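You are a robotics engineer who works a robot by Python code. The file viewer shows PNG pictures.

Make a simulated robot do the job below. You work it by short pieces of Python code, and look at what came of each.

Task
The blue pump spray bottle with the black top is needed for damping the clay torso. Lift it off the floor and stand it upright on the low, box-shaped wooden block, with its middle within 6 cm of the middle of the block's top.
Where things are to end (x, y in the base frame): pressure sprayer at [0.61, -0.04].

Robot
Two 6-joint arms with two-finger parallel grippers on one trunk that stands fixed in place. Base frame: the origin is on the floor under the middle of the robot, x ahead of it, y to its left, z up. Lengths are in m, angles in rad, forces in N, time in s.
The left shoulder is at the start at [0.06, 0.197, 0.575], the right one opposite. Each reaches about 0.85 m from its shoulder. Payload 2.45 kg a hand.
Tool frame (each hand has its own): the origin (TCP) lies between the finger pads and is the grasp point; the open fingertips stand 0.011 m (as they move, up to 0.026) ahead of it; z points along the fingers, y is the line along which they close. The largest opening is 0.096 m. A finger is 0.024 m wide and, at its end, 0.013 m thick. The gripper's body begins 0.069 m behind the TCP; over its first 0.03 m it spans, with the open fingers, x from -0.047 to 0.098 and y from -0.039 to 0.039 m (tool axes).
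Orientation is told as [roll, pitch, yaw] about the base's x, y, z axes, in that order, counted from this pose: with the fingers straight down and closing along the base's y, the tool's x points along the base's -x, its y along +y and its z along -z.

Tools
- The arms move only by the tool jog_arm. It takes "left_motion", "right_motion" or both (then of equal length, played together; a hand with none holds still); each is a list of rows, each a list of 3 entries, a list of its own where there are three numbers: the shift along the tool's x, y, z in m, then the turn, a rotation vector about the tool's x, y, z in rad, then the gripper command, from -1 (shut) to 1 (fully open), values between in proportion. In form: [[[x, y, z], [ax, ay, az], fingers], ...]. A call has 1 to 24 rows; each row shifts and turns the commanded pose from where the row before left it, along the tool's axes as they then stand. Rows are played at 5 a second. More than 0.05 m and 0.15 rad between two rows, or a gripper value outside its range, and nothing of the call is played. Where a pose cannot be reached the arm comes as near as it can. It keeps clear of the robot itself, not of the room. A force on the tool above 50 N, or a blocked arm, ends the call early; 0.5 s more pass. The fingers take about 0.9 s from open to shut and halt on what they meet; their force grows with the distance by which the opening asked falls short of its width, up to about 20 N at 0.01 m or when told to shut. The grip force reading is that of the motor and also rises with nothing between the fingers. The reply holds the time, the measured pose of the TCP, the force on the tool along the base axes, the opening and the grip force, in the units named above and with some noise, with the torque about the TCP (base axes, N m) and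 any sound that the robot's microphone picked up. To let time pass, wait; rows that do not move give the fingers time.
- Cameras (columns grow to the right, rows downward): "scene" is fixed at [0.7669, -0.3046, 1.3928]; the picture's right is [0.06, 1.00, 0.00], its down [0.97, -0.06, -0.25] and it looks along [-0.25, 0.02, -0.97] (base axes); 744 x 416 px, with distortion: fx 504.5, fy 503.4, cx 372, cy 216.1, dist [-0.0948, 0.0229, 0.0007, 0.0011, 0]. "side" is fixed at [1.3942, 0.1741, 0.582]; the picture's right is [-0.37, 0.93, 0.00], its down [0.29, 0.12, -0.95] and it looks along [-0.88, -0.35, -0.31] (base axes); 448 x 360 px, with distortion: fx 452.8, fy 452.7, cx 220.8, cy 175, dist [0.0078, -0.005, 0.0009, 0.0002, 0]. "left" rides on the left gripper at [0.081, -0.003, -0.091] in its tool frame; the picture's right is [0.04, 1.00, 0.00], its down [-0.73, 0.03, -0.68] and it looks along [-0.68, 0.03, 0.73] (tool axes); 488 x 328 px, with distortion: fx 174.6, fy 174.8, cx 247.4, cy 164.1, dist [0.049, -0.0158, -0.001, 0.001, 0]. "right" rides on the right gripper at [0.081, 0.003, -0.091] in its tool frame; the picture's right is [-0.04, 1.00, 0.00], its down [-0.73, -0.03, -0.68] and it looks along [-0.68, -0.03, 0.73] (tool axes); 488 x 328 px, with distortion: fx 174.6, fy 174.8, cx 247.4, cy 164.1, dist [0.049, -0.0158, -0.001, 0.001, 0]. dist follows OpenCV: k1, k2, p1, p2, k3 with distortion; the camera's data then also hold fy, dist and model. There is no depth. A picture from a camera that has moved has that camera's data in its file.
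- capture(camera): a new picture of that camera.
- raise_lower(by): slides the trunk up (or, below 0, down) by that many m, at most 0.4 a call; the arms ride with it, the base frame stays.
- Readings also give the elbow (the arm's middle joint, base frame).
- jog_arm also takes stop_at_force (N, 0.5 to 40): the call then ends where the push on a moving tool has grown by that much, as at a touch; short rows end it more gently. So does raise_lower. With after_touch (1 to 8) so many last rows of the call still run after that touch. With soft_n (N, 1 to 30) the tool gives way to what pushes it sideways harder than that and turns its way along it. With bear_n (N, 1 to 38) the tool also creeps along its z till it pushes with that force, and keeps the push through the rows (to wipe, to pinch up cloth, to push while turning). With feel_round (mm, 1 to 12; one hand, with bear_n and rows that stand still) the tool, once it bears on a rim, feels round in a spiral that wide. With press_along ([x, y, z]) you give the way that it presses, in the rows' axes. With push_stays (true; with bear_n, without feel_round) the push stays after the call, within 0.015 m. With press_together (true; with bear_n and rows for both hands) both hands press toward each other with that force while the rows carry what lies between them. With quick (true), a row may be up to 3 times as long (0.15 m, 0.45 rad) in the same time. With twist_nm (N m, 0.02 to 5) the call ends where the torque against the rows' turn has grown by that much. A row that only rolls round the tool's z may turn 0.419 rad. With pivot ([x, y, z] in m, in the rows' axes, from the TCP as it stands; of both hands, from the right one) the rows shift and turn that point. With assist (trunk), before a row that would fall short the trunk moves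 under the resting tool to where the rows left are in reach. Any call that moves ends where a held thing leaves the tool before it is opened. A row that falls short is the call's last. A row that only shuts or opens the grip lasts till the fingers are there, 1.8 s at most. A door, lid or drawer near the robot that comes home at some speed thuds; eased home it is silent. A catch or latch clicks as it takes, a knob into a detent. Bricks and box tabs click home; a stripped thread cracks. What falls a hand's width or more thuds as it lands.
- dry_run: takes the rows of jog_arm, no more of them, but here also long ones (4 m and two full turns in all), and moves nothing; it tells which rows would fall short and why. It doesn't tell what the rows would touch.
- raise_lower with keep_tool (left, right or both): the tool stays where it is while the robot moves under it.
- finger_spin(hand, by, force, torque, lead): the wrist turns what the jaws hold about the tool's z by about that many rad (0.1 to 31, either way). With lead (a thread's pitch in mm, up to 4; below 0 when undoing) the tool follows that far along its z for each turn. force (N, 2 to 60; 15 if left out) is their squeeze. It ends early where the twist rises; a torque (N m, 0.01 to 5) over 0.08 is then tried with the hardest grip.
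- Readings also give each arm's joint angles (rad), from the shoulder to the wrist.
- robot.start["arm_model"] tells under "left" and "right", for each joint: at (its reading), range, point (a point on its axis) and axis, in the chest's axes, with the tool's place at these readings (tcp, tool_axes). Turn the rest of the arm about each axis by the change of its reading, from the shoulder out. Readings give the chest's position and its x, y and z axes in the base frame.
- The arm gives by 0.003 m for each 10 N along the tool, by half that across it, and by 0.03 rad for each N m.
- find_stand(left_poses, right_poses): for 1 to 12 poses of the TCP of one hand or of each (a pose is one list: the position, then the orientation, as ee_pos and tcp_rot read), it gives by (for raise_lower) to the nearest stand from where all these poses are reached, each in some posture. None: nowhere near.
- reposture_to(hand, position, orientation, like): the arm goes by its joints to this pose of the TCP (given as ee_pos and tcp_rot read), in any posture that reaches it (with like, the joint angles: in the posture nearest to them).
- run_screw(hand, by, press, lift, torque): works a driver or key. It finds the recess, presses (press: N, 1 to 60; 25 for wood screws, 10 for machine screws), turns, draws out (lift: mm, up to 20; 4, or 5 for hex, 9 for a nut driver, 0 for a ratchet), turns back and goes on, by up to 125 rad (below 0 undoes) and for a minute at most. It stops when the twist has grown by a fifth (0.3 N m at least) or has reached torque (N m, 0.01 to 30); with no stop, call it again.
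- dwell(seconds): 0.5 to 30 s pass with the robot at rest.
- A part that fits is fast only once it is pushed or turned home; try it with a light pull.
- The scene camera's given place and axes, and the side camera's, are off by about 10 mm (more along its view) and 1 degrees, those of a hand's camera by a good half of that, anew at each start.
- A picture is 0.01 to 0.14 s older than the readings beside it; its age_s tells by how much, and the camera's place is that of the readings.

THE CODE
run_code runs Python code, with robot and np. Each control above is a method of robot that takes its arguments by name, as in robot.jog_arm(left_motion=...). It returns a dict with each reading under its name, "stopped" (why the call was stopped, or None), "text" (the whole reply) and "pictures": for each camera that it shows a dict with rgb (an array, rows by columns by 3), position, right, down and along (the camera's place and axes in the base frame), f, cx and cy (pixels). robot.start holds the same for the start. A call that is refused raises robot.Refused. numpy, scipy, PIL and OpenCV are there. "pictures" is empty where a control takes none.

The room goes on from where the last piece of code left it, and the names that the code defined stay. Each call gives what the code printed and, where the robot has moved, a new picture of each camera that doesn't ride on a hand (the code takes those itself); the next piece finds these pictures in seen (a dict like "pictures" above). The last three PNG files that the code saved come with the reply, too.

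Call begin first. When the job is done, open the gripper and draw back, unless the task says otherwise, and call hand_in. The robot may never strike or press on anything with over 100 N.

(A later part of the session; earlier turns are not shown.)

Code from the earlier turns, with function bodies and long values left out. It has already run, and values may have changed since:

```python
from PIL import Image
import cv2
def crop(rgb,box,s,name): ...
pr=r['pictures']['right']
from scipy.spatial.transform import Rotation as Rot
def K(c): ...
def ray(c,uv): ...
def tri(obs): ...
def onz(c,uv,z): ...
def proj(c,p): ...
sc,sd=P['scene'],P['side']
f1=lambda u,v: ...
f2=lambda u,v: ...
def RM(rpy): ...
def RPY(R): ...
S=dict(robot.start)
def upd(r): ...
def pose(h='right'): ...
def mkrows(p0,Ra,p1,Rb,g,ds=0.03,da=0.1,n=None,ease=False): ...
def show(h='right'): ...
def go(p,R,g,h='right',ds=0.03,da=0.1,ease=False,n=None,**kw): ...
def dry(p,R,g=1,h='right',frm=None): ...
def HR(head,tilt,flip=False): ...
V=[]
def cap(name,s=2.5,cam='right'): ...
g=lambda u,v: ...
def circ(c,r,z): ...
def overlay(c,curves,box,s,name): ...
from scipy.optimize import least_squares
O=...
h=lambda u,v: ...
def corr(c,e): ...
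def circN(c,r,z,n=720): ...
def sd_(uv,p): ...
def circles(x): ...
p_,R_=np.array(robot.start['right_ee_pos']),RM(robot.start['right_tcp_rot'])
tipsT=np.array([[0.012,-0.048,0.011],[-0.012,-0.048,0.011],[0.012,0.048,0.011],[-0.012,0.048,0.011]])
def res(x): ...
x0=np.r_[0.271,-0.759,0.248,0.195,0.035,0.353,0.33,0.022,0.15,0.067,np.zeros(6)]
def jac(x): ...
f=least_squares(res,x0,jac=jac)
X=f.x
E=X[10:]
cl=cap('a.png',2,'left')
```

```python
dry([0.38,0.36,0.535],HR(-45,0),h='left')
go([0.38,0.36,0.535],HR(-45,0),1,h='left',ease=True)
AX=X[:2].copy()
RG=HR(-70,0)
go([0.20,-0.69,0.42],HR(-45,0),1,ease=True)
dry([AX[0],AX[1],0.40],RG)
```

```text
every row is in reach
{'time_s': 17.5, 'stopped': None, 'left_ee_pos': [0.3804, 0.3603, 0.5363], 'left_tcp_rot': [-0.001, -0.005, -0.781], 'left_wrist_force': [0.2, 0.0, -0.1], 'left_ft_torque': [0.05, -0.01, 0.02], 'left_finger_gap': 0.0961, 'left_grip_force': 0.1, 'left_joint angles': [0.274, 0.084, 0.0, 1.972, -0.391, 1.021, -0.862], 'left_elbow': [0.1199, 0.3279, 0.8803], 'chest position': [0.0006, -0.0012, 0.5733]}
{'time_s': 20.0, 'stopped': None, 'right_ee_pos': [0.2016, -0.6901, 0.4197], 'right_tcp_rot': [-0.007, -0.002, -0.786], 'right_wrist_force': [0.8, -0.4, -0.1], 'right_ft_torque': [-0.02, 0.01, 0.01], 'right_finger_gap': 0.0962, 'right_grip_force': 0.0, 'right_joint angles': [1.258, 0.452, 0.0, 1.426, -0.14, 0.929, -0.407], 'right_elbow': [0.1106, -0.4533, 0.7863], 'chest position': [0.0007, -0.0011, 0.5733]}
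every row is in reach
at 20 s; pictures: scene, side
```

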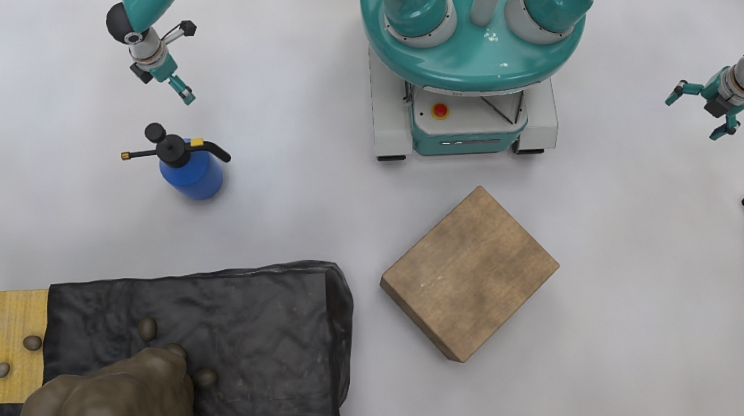

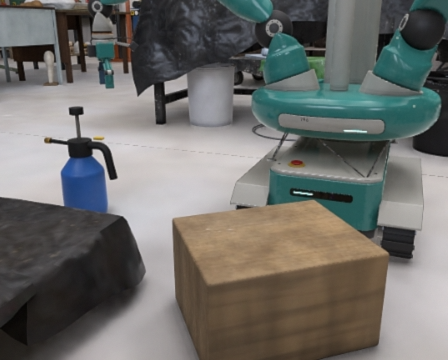

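```python
go([AX[0],AX[1],0.39],RG,1,ease=True,ds=0.02)
upd(robot.dwell(seconds=0.7));show()
c=cap('a.png')
overlay(corr(c,E),[circ(X[:2],*v) for v in circles(X).values()],(150,10,340,210),5,'b.png')
```

```text
{'time_s': 22.1, 'stopped': None, 'right_ee_pos': [0.2772, -0.7562, 0.3906], 'right_tcp_rot': [0.005, 0.003, -1.223], 'right_wrist_force': [0.9, -0.6, -0.1], 'right_ft_torque': [0.0, 0.04, 0.0], 'right_finger_gap': 0.0962, 'right_grip_force': 0.1, 'right_joint angles': [1.171, 0.824, 0.0, 0.78, -0.138, 1.22, 0.075], 'right_elbow': [0.1654, -0.5002, 0.6813], 'chest position': [0.0007, -0.0012, 0.5733]}
{'time_s': 22.8, 'stopped': None, 'right_ee_pos': [0.277, -0.7561, 0.3907], 'right_tcp_rot': [0.005, 0.001, -1.221], 'right_wrist_force': [0.4, -1.7, -0.3], 'right_ft_torque': [0.04, 0.0, 0.0], 'right_finger_gap': 0.0962, 'right_grip_force': 0.0, 'right_joint angles': [1.173, 0.822, 0.0, 0.784, -0.138, 1.216, 0.075], 'right_elbow': [0.1632, -0.501, 0.6782], 'chest position': [0.0007, -0.0012, 0.5733]}
view 4 [ 0.2527 -0.6779  0.4792]
at 23 s; pictures: scene, side, a.png, b.png
```

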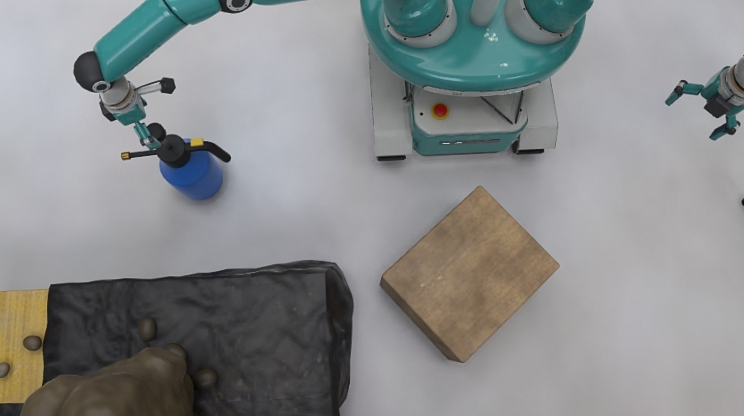

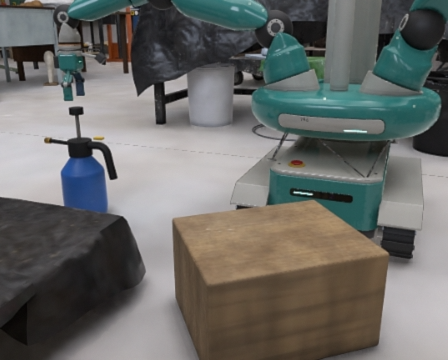

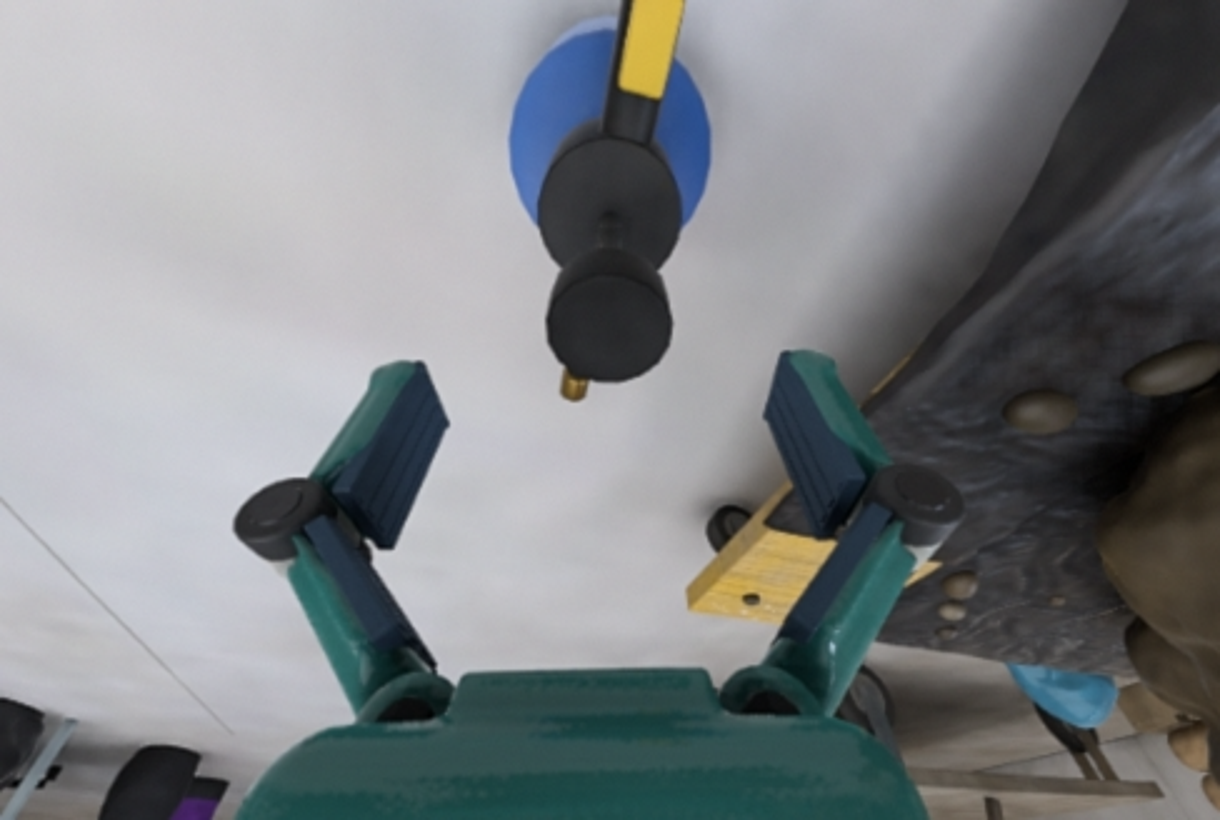

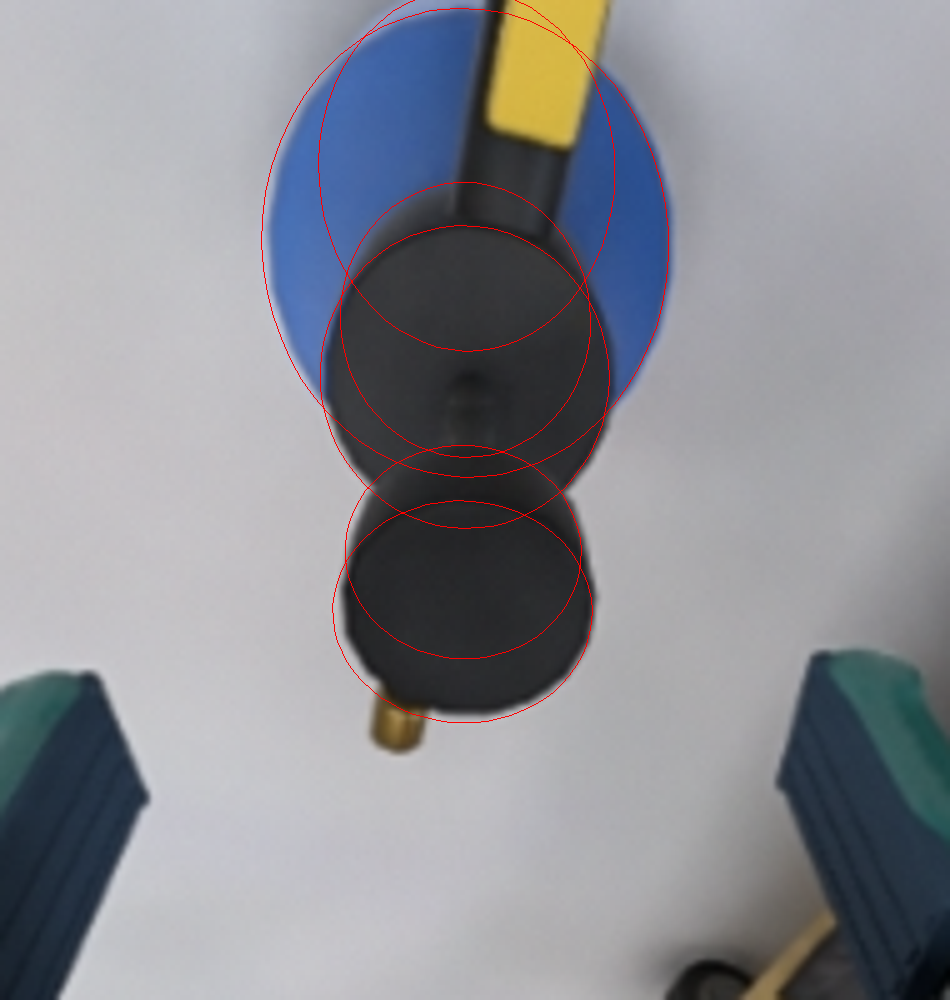

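```python
go([AX[0]+0.0005,AX[1]+0.001,0.336],RG,1,ds=0.01,stop_at_force=6)
upd(robot.dwell(seconds=0.7));show()
c=cap('a.png')
s=robot.capture(camera='side')['pictures']['side'];crop(s['rgb'],(20,50,160,220),6,'b.png')
```

```text
{'time_s': 25.6, 'stopped': None, 'right_ee_pos': [0.2784, -0.7543, 0.334], 'right_tcp_rot': [-0.002, 0.005, -1.219], 'right_wrist_force': [-0.5, 0.2, -0.8], 'right_ft_torque': [-0.01, -0.01, 0.0], 'right_finger_gap': 0.0962, 'right_grip_force': 0.2, 'right_joint angles': [1.178, 0.911, 0.0, 0.789, -0.15, 1.126, 0.086], 'right_elbow': [0.172, -0.5071, 0.6503], 'chest position': [0.0007, -0.0012, 0.5733]}
{'time_s': 26.3, 'stopped': None, 'right_ee_pos': [0.2785, -0.7542, 0.3342], 'right_tcp_rot': [-0.002, 0.005, -1.219], 'right_wrist_force': [0.4, 0.2, 0.4], 'right_ft_torque': [-0.01, 0.01, -0.02], 'right_finger_gap': 0.0962, 'right_grip_force': 0.0, 'right_joint angles': [1.178, 0.911, 0.0, 0.789, -0.15, 1.126, 0.086], 'right_elbow': [0.172, -0.5071, 0.6503], 'chest position': [0.0007, -0.0012, 0.5733]}
view 5 [ 0.2546 -0.6773  0.4252]
at 26 s; pictures: scene, side, a.png, b.png
```

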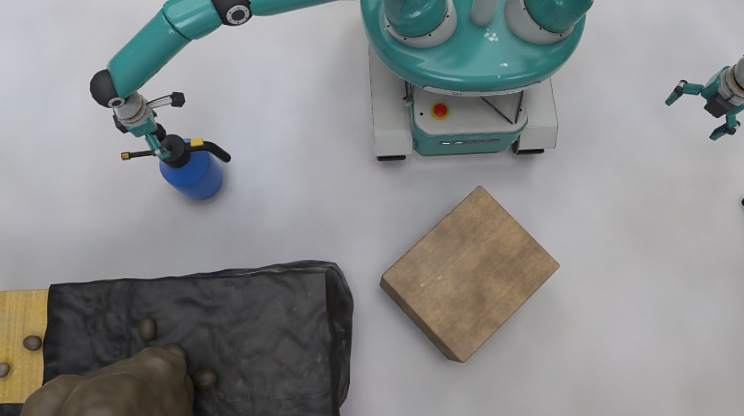

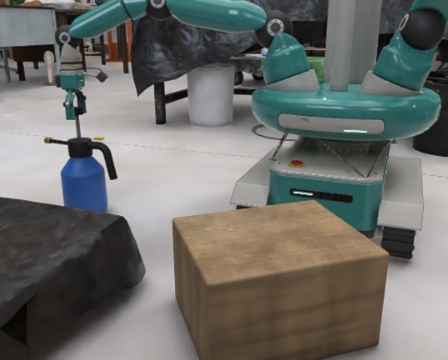

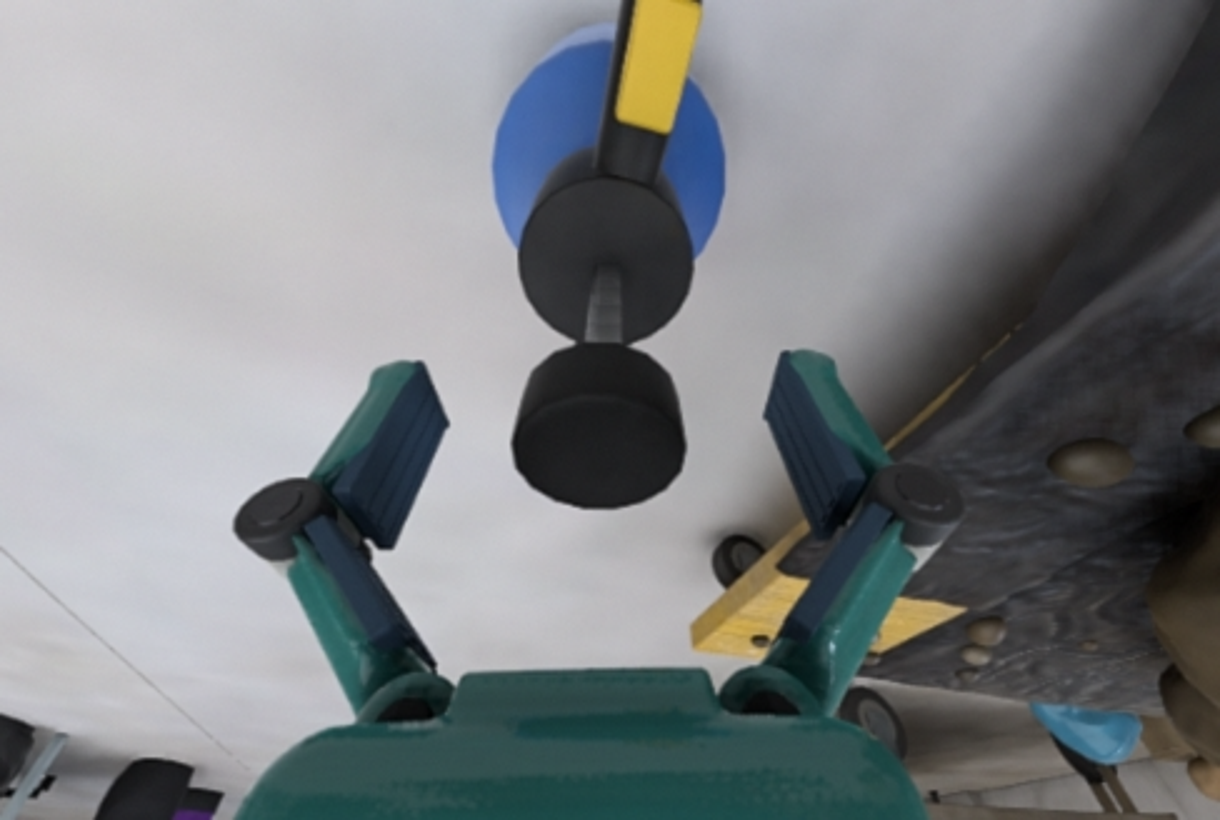

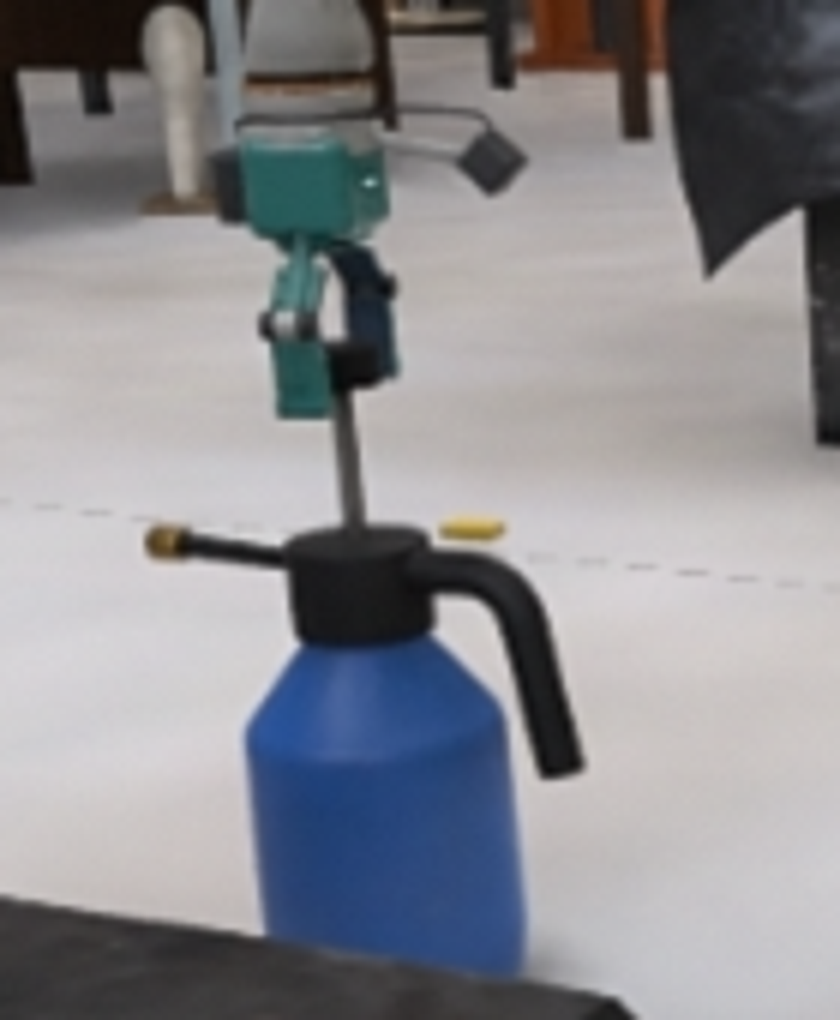

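```python
Z=[0,0,0]
r=upd(robot.jog_arm(right_motion=[[Z,Z,v] for v in (0.7,0.45,0.25,0.1,0.0,-0.1,-0.2,-0.4,-0.7,-1,-1,-1,-1)]));show()
c0=cap('a.png')
ZG=S['right_ee_pos'][2]
if 0.035<S['right_finger_gap']<0.048:
    r=upd(robot.jog_arm(right_motion=[[[0,0,-0.002],Z,-1]]*8+[[Z,Z,-1]]*3));print(r['text'])
    upd(robot.dwell(seconds=1.5));show()
    c1=cap('b.png')
    s=robot.capture(camera='side')['pictures']['side'];crop(s['rgb'],(20,50,160,220),6,'c.png')
```

```text
{'time_s': 30.9, 'stopped': None, 'right_ee_pos': [0.2782, -0.7551, 0.3361], 'right_tcp_rot': [-0.003, 0.004, -1.219], 'right_wrist_force': [-1.2, 0.5, 0.8], 'right_ft_torque': [0.0, -0.04, -0.02], 'right_finger_gap': 0.0428, 'right_grip_force': 19.2, 'right_joint angles': [1.178, 0.908, 0.0, 0.796, -0.152, 1.121, 0.086], 'right_elbow': [0.1672, -0.5068, 0.6523], 'chest position': [0.0007, -0.0012, 0.5733]}
view 6 [ 0.2524 -0.677   0.4264]
time_s: 33.8
left_ee_pos: [0.3814, 0.3583, 0.5372]
left_tcp_rot: [0.001, -0.004, -0.781]
left_wrist_force: [-0.4, -0.1, 0.2]
left_mean force: [0.14, 0.1, 0.07]
left_ft_torque: [-0.01, 0.03, 0.05]
left_finger_gap: 0.0961
left_grip_force: 0.1
left_joint angles: [0.274, 0.084, 0.0, 1.972, -0.391, 1.023, -0.862]
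left_elbow: [0.1199, 0.3279, 0.8803]
right_ee_pos: [0.2774, -0.754, 0.3518]
right_tcp_rot: [-0.004, 0.007, -1.22]
right_wrist_force: [0.0, -0.4, -17.1]
right_mean force: [-0.27, 0.05, -17.06]
right_ft_torque: [0.01, 0.02, -0.01]
right_finger_gap: 0.0428
right_grip_force: 19.2
right_joint angles: [1.173, 0.883, 0.0, 0.789, -0.152, 1.155, 0.087]
right_elbow: [0.1691, -0.5049, 0.6597]
right joints allow a turn about the tool's z of: [2.793, -2.967]
trunk travel left (down, up): [-0.05, 0.54]
chest position: [0.0016, -0.0007, 0.5741]
chest axes: [[1.0, 0.0, -0.001], [0.0, 1.0, 0.0015], [0.001, -0.0015, 1.0]]
{'time_s': 35.3, 'stopped': None, 'right_ee_pos': [0.2775, -0.7539, 0.3515], 'right_tcp_rot': [-0.004, 0.007, -1.22], 'right_wrist_force': [-0.4, 0.5, -17.2], 'right_ft_torque': [0.03, 0.01, 0.02], 'right_finger_gap': 0.0428, 'right_grip_force': 19.0, 'right_joint angles': [1.173, 0.883, 0.0, 0.789, -0.152, 1.155, 0.087], 'right_elbow': [0.1691, -0.5049, 0.6597], 'chest position': [0.0016, -0.0007, 0.5741]}
view 7 [ 0.2554 -0.678   0.4417]
at 35 s; pictures: scene, side, a.png, b.png, c.png
```

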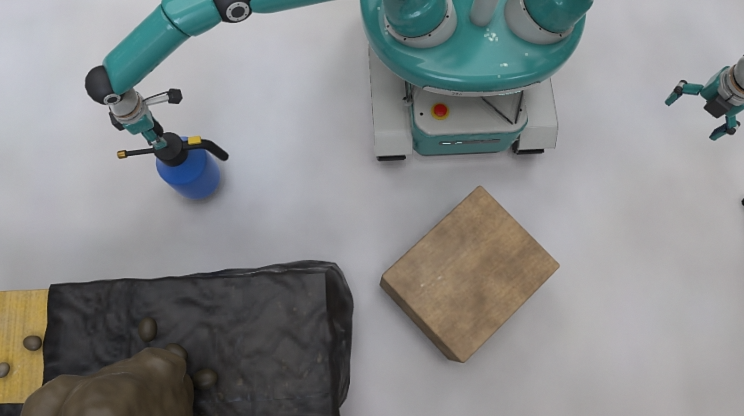

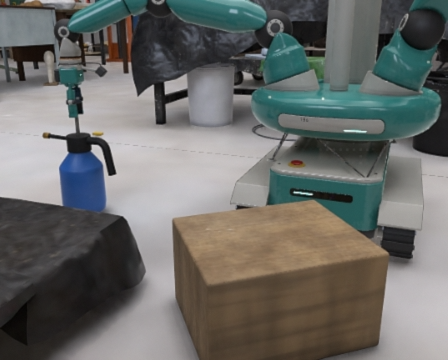

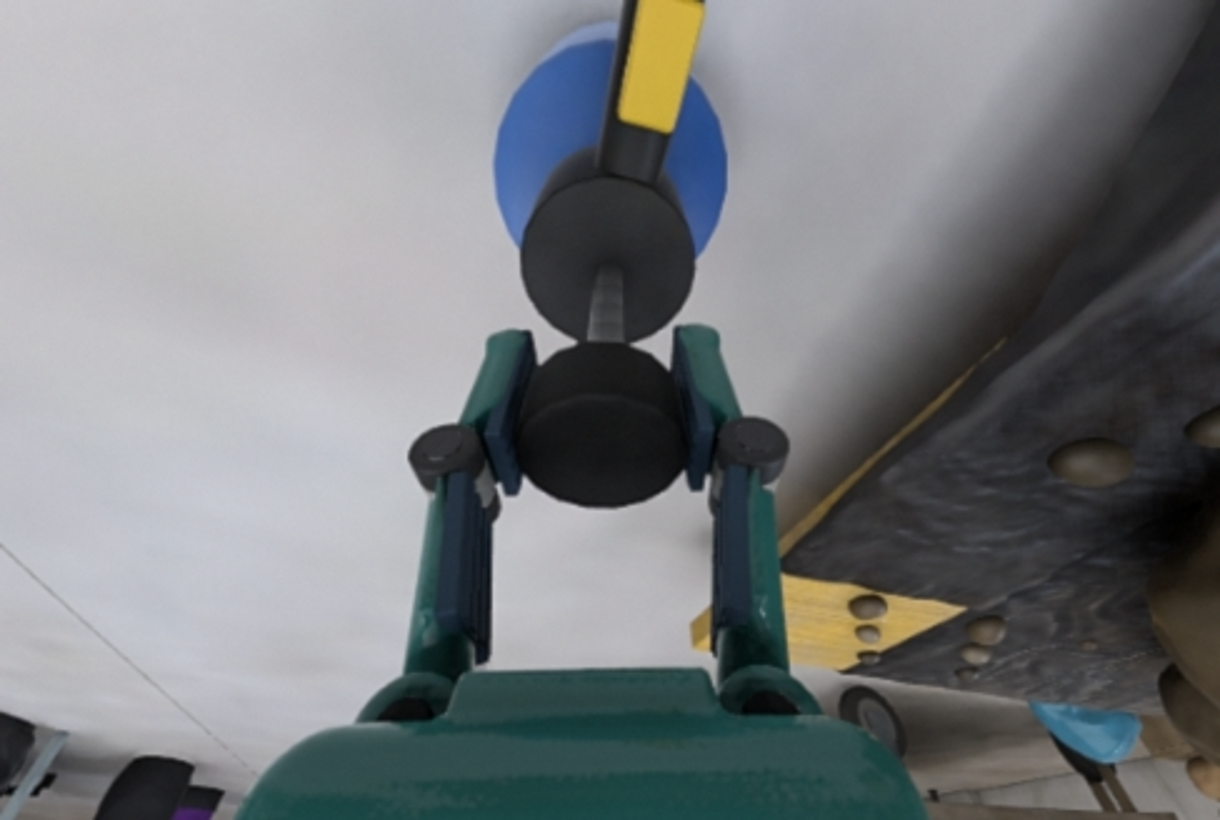

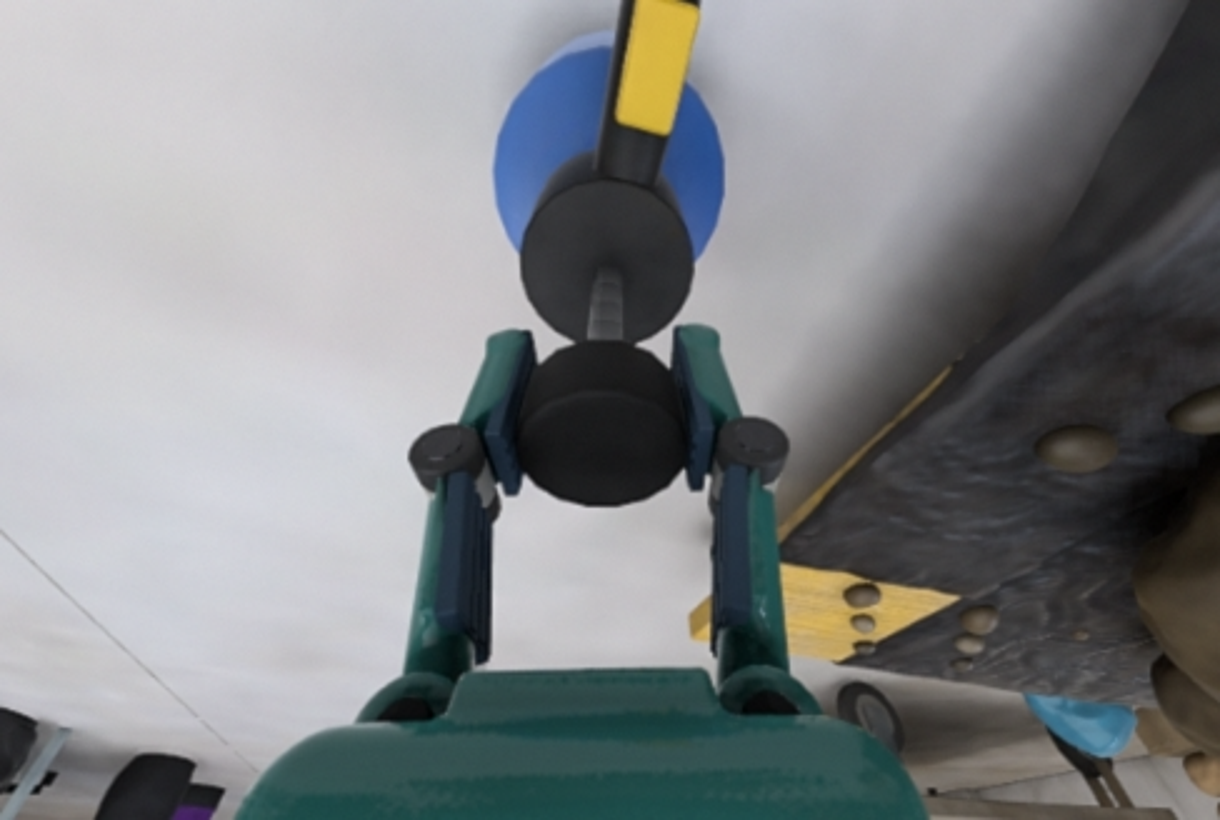

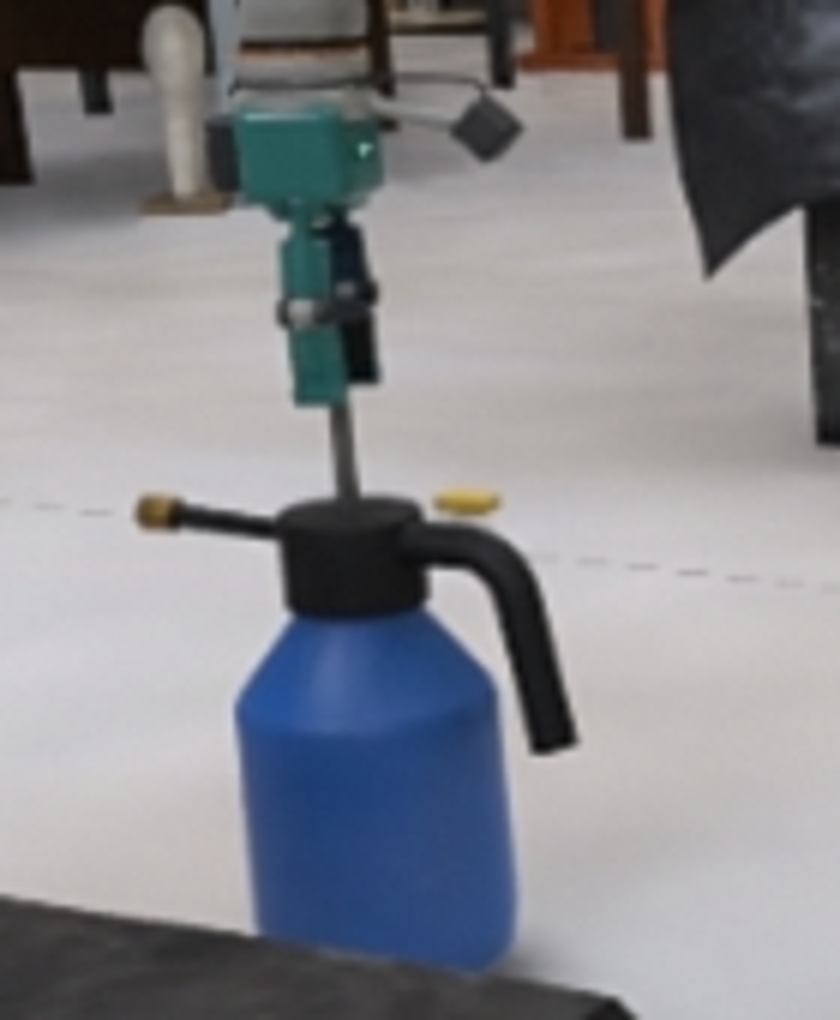

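```python
def knobprof(c):
    im=c['rgb'].astype(float).mean(2)
    col=im[190:215,238:245].mean(1)   # far edge of the knob against the background
    lo,hi=col[:5].mean(),col[-5:].mean()
    e=190+np.sum(np.clip((hi-col)/(hi-lo),0,1))
    yl=(c['rgb'][...,0].astype(float)-c['rgb'][...,2])[35:70,250:262].mean(1)
    t=35+np.sum(np.clip((yl-yl[-5:].mean())/(yl[:5].mean()-yl[-5:].mean()),0,1))
    return round(e,2),round(t,2)
print(knobprof(c0),knobprof(c1))
for i in range(3):
    upd(robot.dwell(seconds=6));c2=robot.capture(camera='right')['pictures']['right'];print(S['time_s'],knobprof(c2),S['right_wrist_force'],S['right_finger_gap'])
crop(c2['rgb'],(0,0,488,328),2.5,'a.png')
```

```text
(np.float64(203.09), np.float64(50.37)) (np.float64(202.67), np.float64(51.53))
41.3 (np.float64(202.62), np.float64(51.67)) [0.5, -0.3, -17.1] 0.0428
47.3 (np.float64(202.63), np.float64(51.67)) [0.1, -0.1, -17.7] 0.0428
53.3 (np.float64(202.6), np.float64(51.63)) [-0.7, 0.6, -17.4] 0.0428
at 53 s; pictures: scene, side, a.png
```

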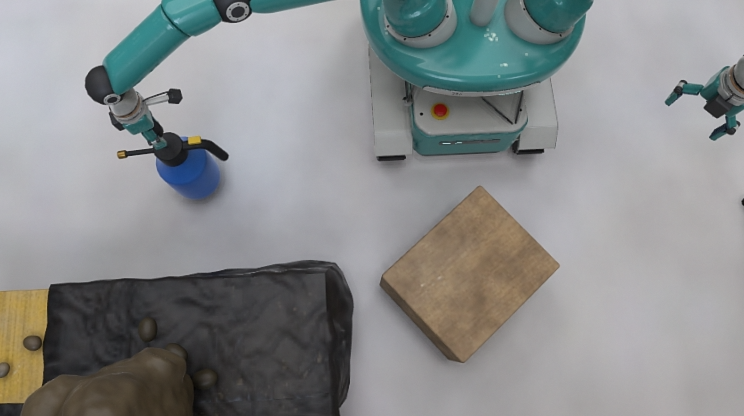

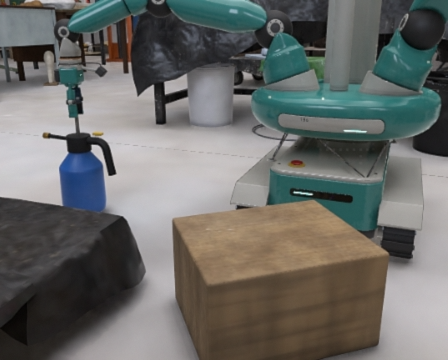

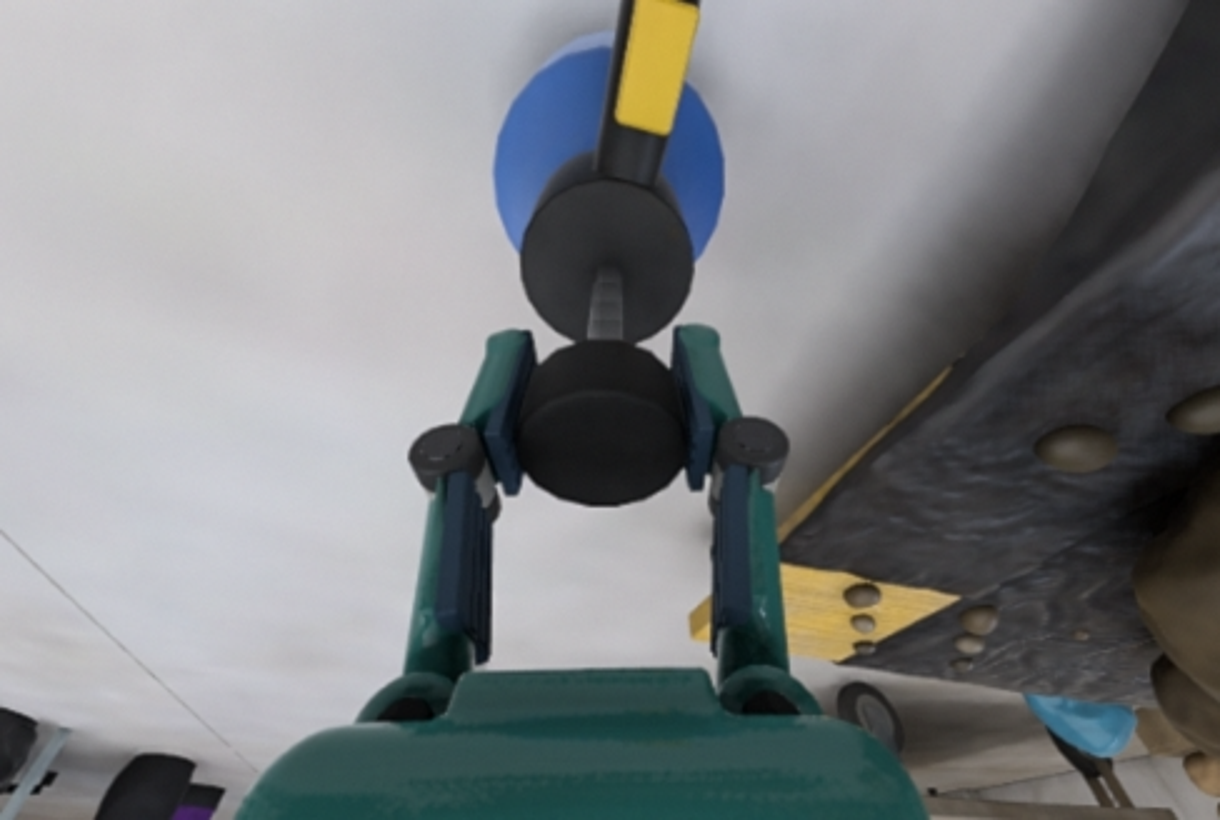

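```python
print('platform edge',[onz(sc,uv,z) for uv in[(200,272),(310,261),(340,266)] for z in (0.05,0.2)])
print('base corner',onz(sc,(377,160),0.08))
dry([0.38,-0.47,0.37],RG,-1)
def chk():
    c=robot.capture(camera='right')['pictures']['right'];print('slip check',knobprof(c));return c
go([0.38,-0.47,0.37],RG,-1,ease=True,n=24)
upd(robot.dwell(seconds=0.5))
c2=chk();crop(c2['rgb'],(0,0,488,328),2,'a.png')
```

```text
platform edge [array([ 0.5544, -0.7576,  0.05  ]), array([ 0.5782, -0.707 ,  0.2   ]), array([ 0.5417, -0.4578,  0.05  ]), array([ 0.5669, -0.4407,  0.2   ]), array([ 0.5601, -0.3778,  0.05  ]), array([ 0.5832, -0.3696,  0.2   ])]
base corner [ 0.2757 -0.2603  0.08  ]
every row is in reach
{'time_s': 58.4, 'stopped': None, 'right_ee_pos': [0.3815, -0.4703, 0.3685], 'right_tcp_rot': [0.0, 0.002, -1.219], 'right_wrist_force': [0.1, 0.3, -17.9], 'right_ft_torque': [-0.05, 0.0, 0.07], 'right_finger_gap': 0.0428, 'right_grip_force': 18.8, 'right_joint angles': [0.661, 0.456, 0.0, 1.894, -0.478, 0.627, 0.925], 'right_elbow': [0.1997, -0.3965, 0.8064], 'chest position': [0.0018, -0.0005, 0.5741]}
slip check (np.float64(200.89), np.float64(50.39))
at 59 s; pictures: scene, side, a.png
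```

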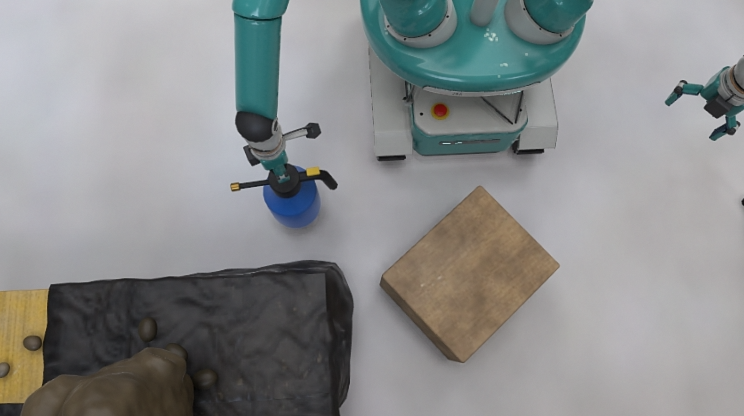

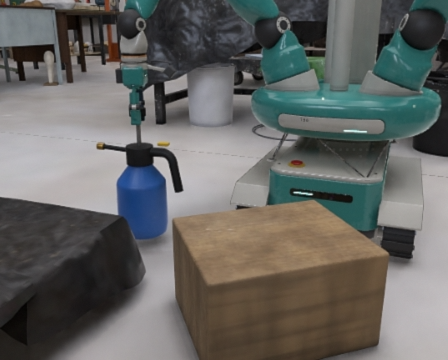

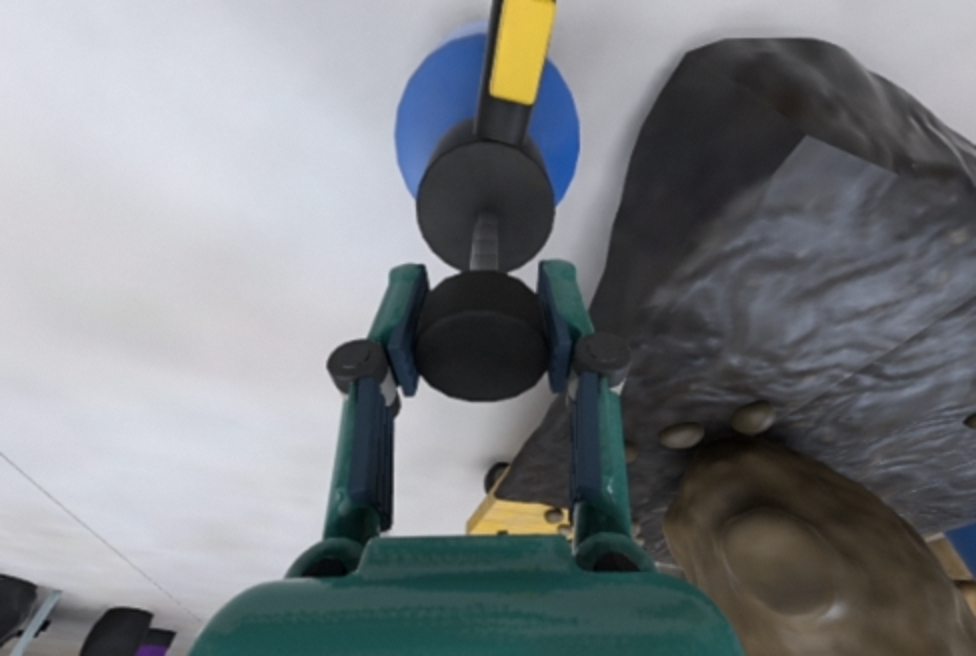

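```python
for i in range(4):
    upd(robot.dwell(seconds=0.6));chk();print(S['right_wrist_force'],S['right_ft_torque'])
go([0.39,-0.43,0.37],RG,-1,ease=True,n=14);chk()
go([0.39,-0.43,0.40],RG,-1,ease=True,n=8);chk()
go([0.39,-0.43,0.36],RG,-1,ease=True,n=10);c2=chk()
crop(c2['rgb'],(150,90,340,230),6,'a.png');crop(c0['rgb'],(150,90,340,230),6,'b.png')
```

```text
slip check (np.float64(200.83), np.float64(50.38))
[-0.5, 0.3, -17.6] [-0.01, 0.02, -0.02]
slip check (np.float64(200.84), np.float64(50.38))
[0.5, 0.5, -17.0] [-0.02, 0.03, -0.01]
slip check (np.float64(200.81), np.float64(50.42))
[-0.3, -1.2, -17.9] [-0.02, 0.01, 0.01]
slip check (np.float64(200.83), np.float64(50.42))
[0.2, -0.5, -16.4] [-0.03, 0.05, 0.02]
{'time_s': 64.6, 'stopped': None, 'right_ee_pos': [0.3905, -0.4291, 0.3695], 'right_tcp_rot': [-0.006, -0.008, -1.229], 'right_wrist_force': [-0.4, 0.8, -17.5], 'right_ft_torque': [0.04, -0.01, 0.0], 'right_finger_gap': 0.0428, 'right_grip_force': 19.3, 'right_joint angles': [0.567, 0.443, 0.0, 1.976, -0.553, 0.599, 1.103], 'right_elbow': [0.207, -0.384, 0.8145], 'chest position': [0.0018, -0.0004, 0.5741]}
slip check (np.float64(200.42), np.float64(50.08))
{'time_s': 67.2, 'stopped': None, 'right_ee_pos': [0.3889, -0.4318, 0.399], 'right_tcp_rot': [0.005, -0.001, -1.217], 'right_wrist_force': [0.4, 0.4, -17.3], 'right_ft_torque': [-0.01, -0.03, 0.0], 'right_finger_gap': 0.0424, 'right_grip_force': 19.0, 'right_joint angles': [0.553, 0.375, 0.0, 1.963, -0.483, 0.667, 1.028], 'right_elbow': [0.1944, -0.3751, 0.8275], 'chest position': [0.0018, -0.0004, 0.5741]}
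slip check (np.float64(200.25), np.float64(50.67))
{'time_s': 69.5, 'stopped': None, 'right_ee_pos': [0.3913, -0.4292, 0.3603], 'right_tcp_rot': [0.001, 0.001, -1.219], 'right_wrist_force': [1.0, 0.9, -16.8], 'right_ft_torque': [-0.04, 0.01, 0.0], 'right_finger_gap': 0.0424, 'right_grip_force': 18.8, 'right_joint angles': [0.578, 0.466, 0.0, 1.974, -0.55, 0.576, 1.089], 'right_elbow': [0.2106, -0.3879, 0.8056], 'chest position': [0.0018, -0.0004, 0.5741]}
slip check (np.float64(200.17), np.float64(50.85))
at 70 s; pictures: scene, side, a.png, b.png
```

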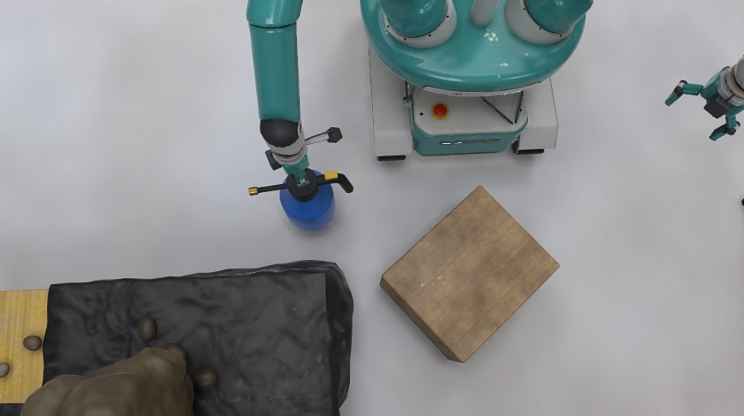

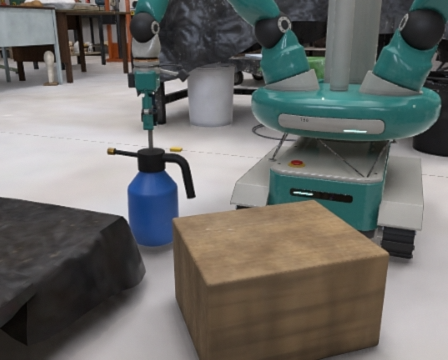

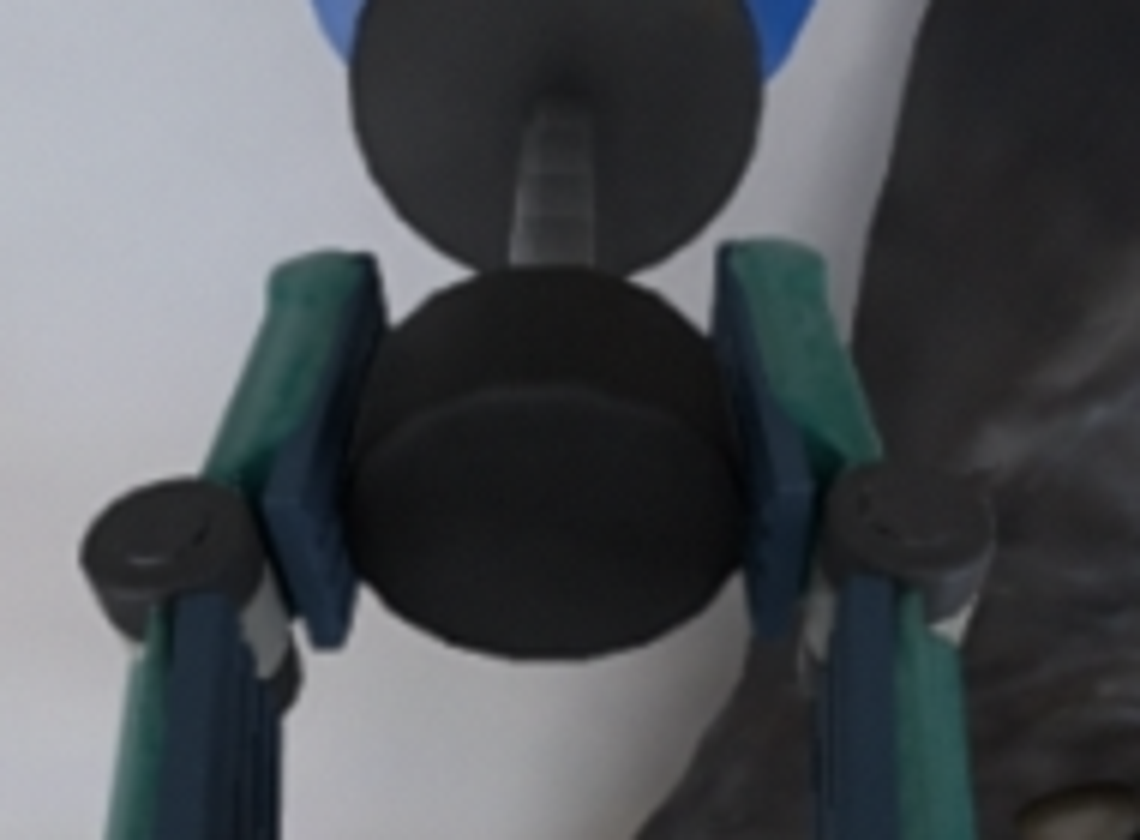

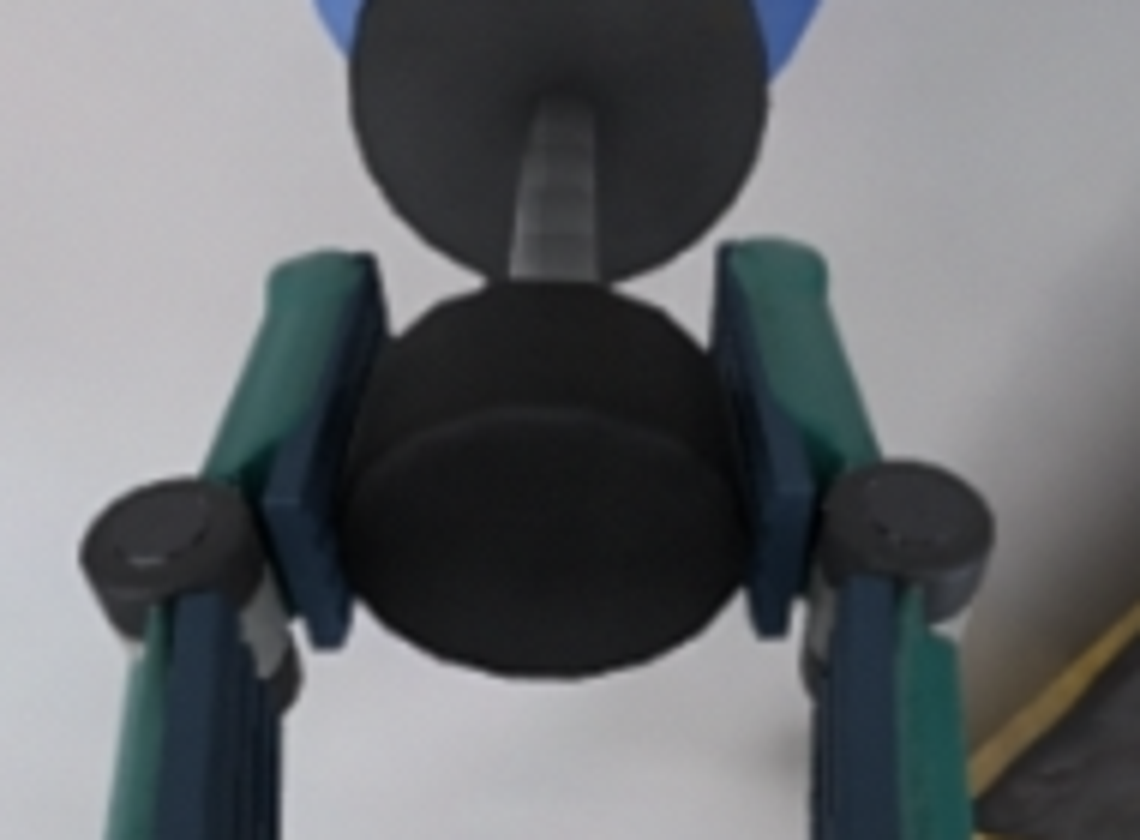

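```python
prc=corr(pr,E);q=lambda u,v:(u/2-.25,v/2-.25)
b=onz(prc,q(795,84),0);print('c1 foot',b, 'c4 foot',onz(prc,q(589,230),0))
print(tri([(prc,q(907,118)),(cl,q(507,50)),(sc,(480,186))]),tri([(prc,q(920,280)),(cl,q(626,266)),(sc,(560,265))]))
r=upd(robot.raise_lower(by=0.15,keep_tool='right'));print(r['stopped']);show();chk()
p0,Ra=pose()
rows=mkrows(p0,Ra,np.array([0.39,-0.43,0.575]),RG,-1,n=8)+mkrows(np.array([0.39,-0.43,0.575]),RG,np.array([0.61,-0.04,0.575]),RG,-1,n=12)+mkrows(np.array([0.61,-0.04,0.575]),RG,np.array([0.61,-0.04,0.65]),RG,-1,n=3)
print(robot.dry_run(right_motion=rows)['text'])
```

```text
c1 foot [0.4024 0.0075 0.    ] c4 foot [ 0.6165 -0.2521  0.    ]
(array([ 0.3981, -0.0018,  0.1936]), [0.0055, 0.009, 0.0102]) (array([0.6112, 0.1706, 0.1972]), [0.0026, 0.0084, 0.0105])
None
{'time_s': 72.3, 'stopped': None, 'right_ee_pos': [0.3907, -0.43, 0.3595], 'right_tcp_rot': [0.001, 0.001, -1.219], 'right_wrist_force': [-1.2, -0.3, -17.0], 'right_ft_torque': [0.02, 0.02, 0.0], 'right_finger_gap': 0.0424, 'right_grip_force': 18.8, 'right_joint angles': [0.681, 0.853, 0.0, 1.869, -0.962, 0.328, 1.443], 'right_elbow': [0.2761, -0.4267, 0.8477], 'chest position': [0.0005, -0.0021, 0.7226]}
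slip check (np.float64(199.62), np.float64(50.9))
every row is in reach
at 72 s; pictures: scene, side
```

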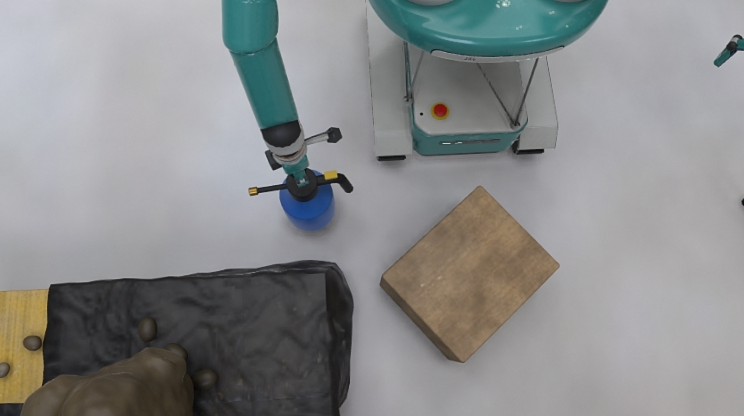

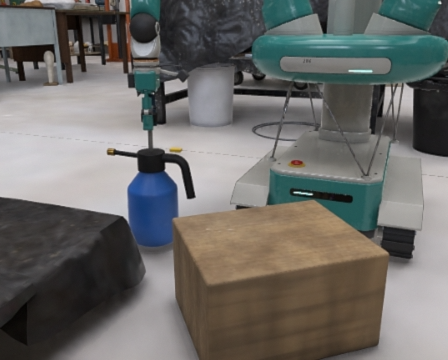

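```python
go([0.39,-0.43,0.58],RG,-1,ease=True,n=24);c2=chk()
crop(c2['rgb'],(0,0,488,328),2,'a.png')
```

```text
{'time_s': 77.6, 'stopped': None, 'right_ee_pos': [0.3908, -0.4286, 0.58], 'right_tcp_rot': [0.002, 0.006, -1.226], 'right_wrist_force': [-0.6, 0.3, -17.4], 'right_ft_torque': [0.02, 0.01, 0.01], 'right_finger_gap': 0.0424, 'right_grip_force': 19.2, 'right_joint angles': [0.524, 0.316, 0.0, 1.939, -0.44, 0.759, 1.005], 'right_elbow': [0.1793, -0.3682, 0.9901], 'chest position': [0.0004, -0.0021, 0.7225]}
slip check (np.float64(201.81), np.float64(50.96))
at 78 s; pictures: scene, side, a.png
```

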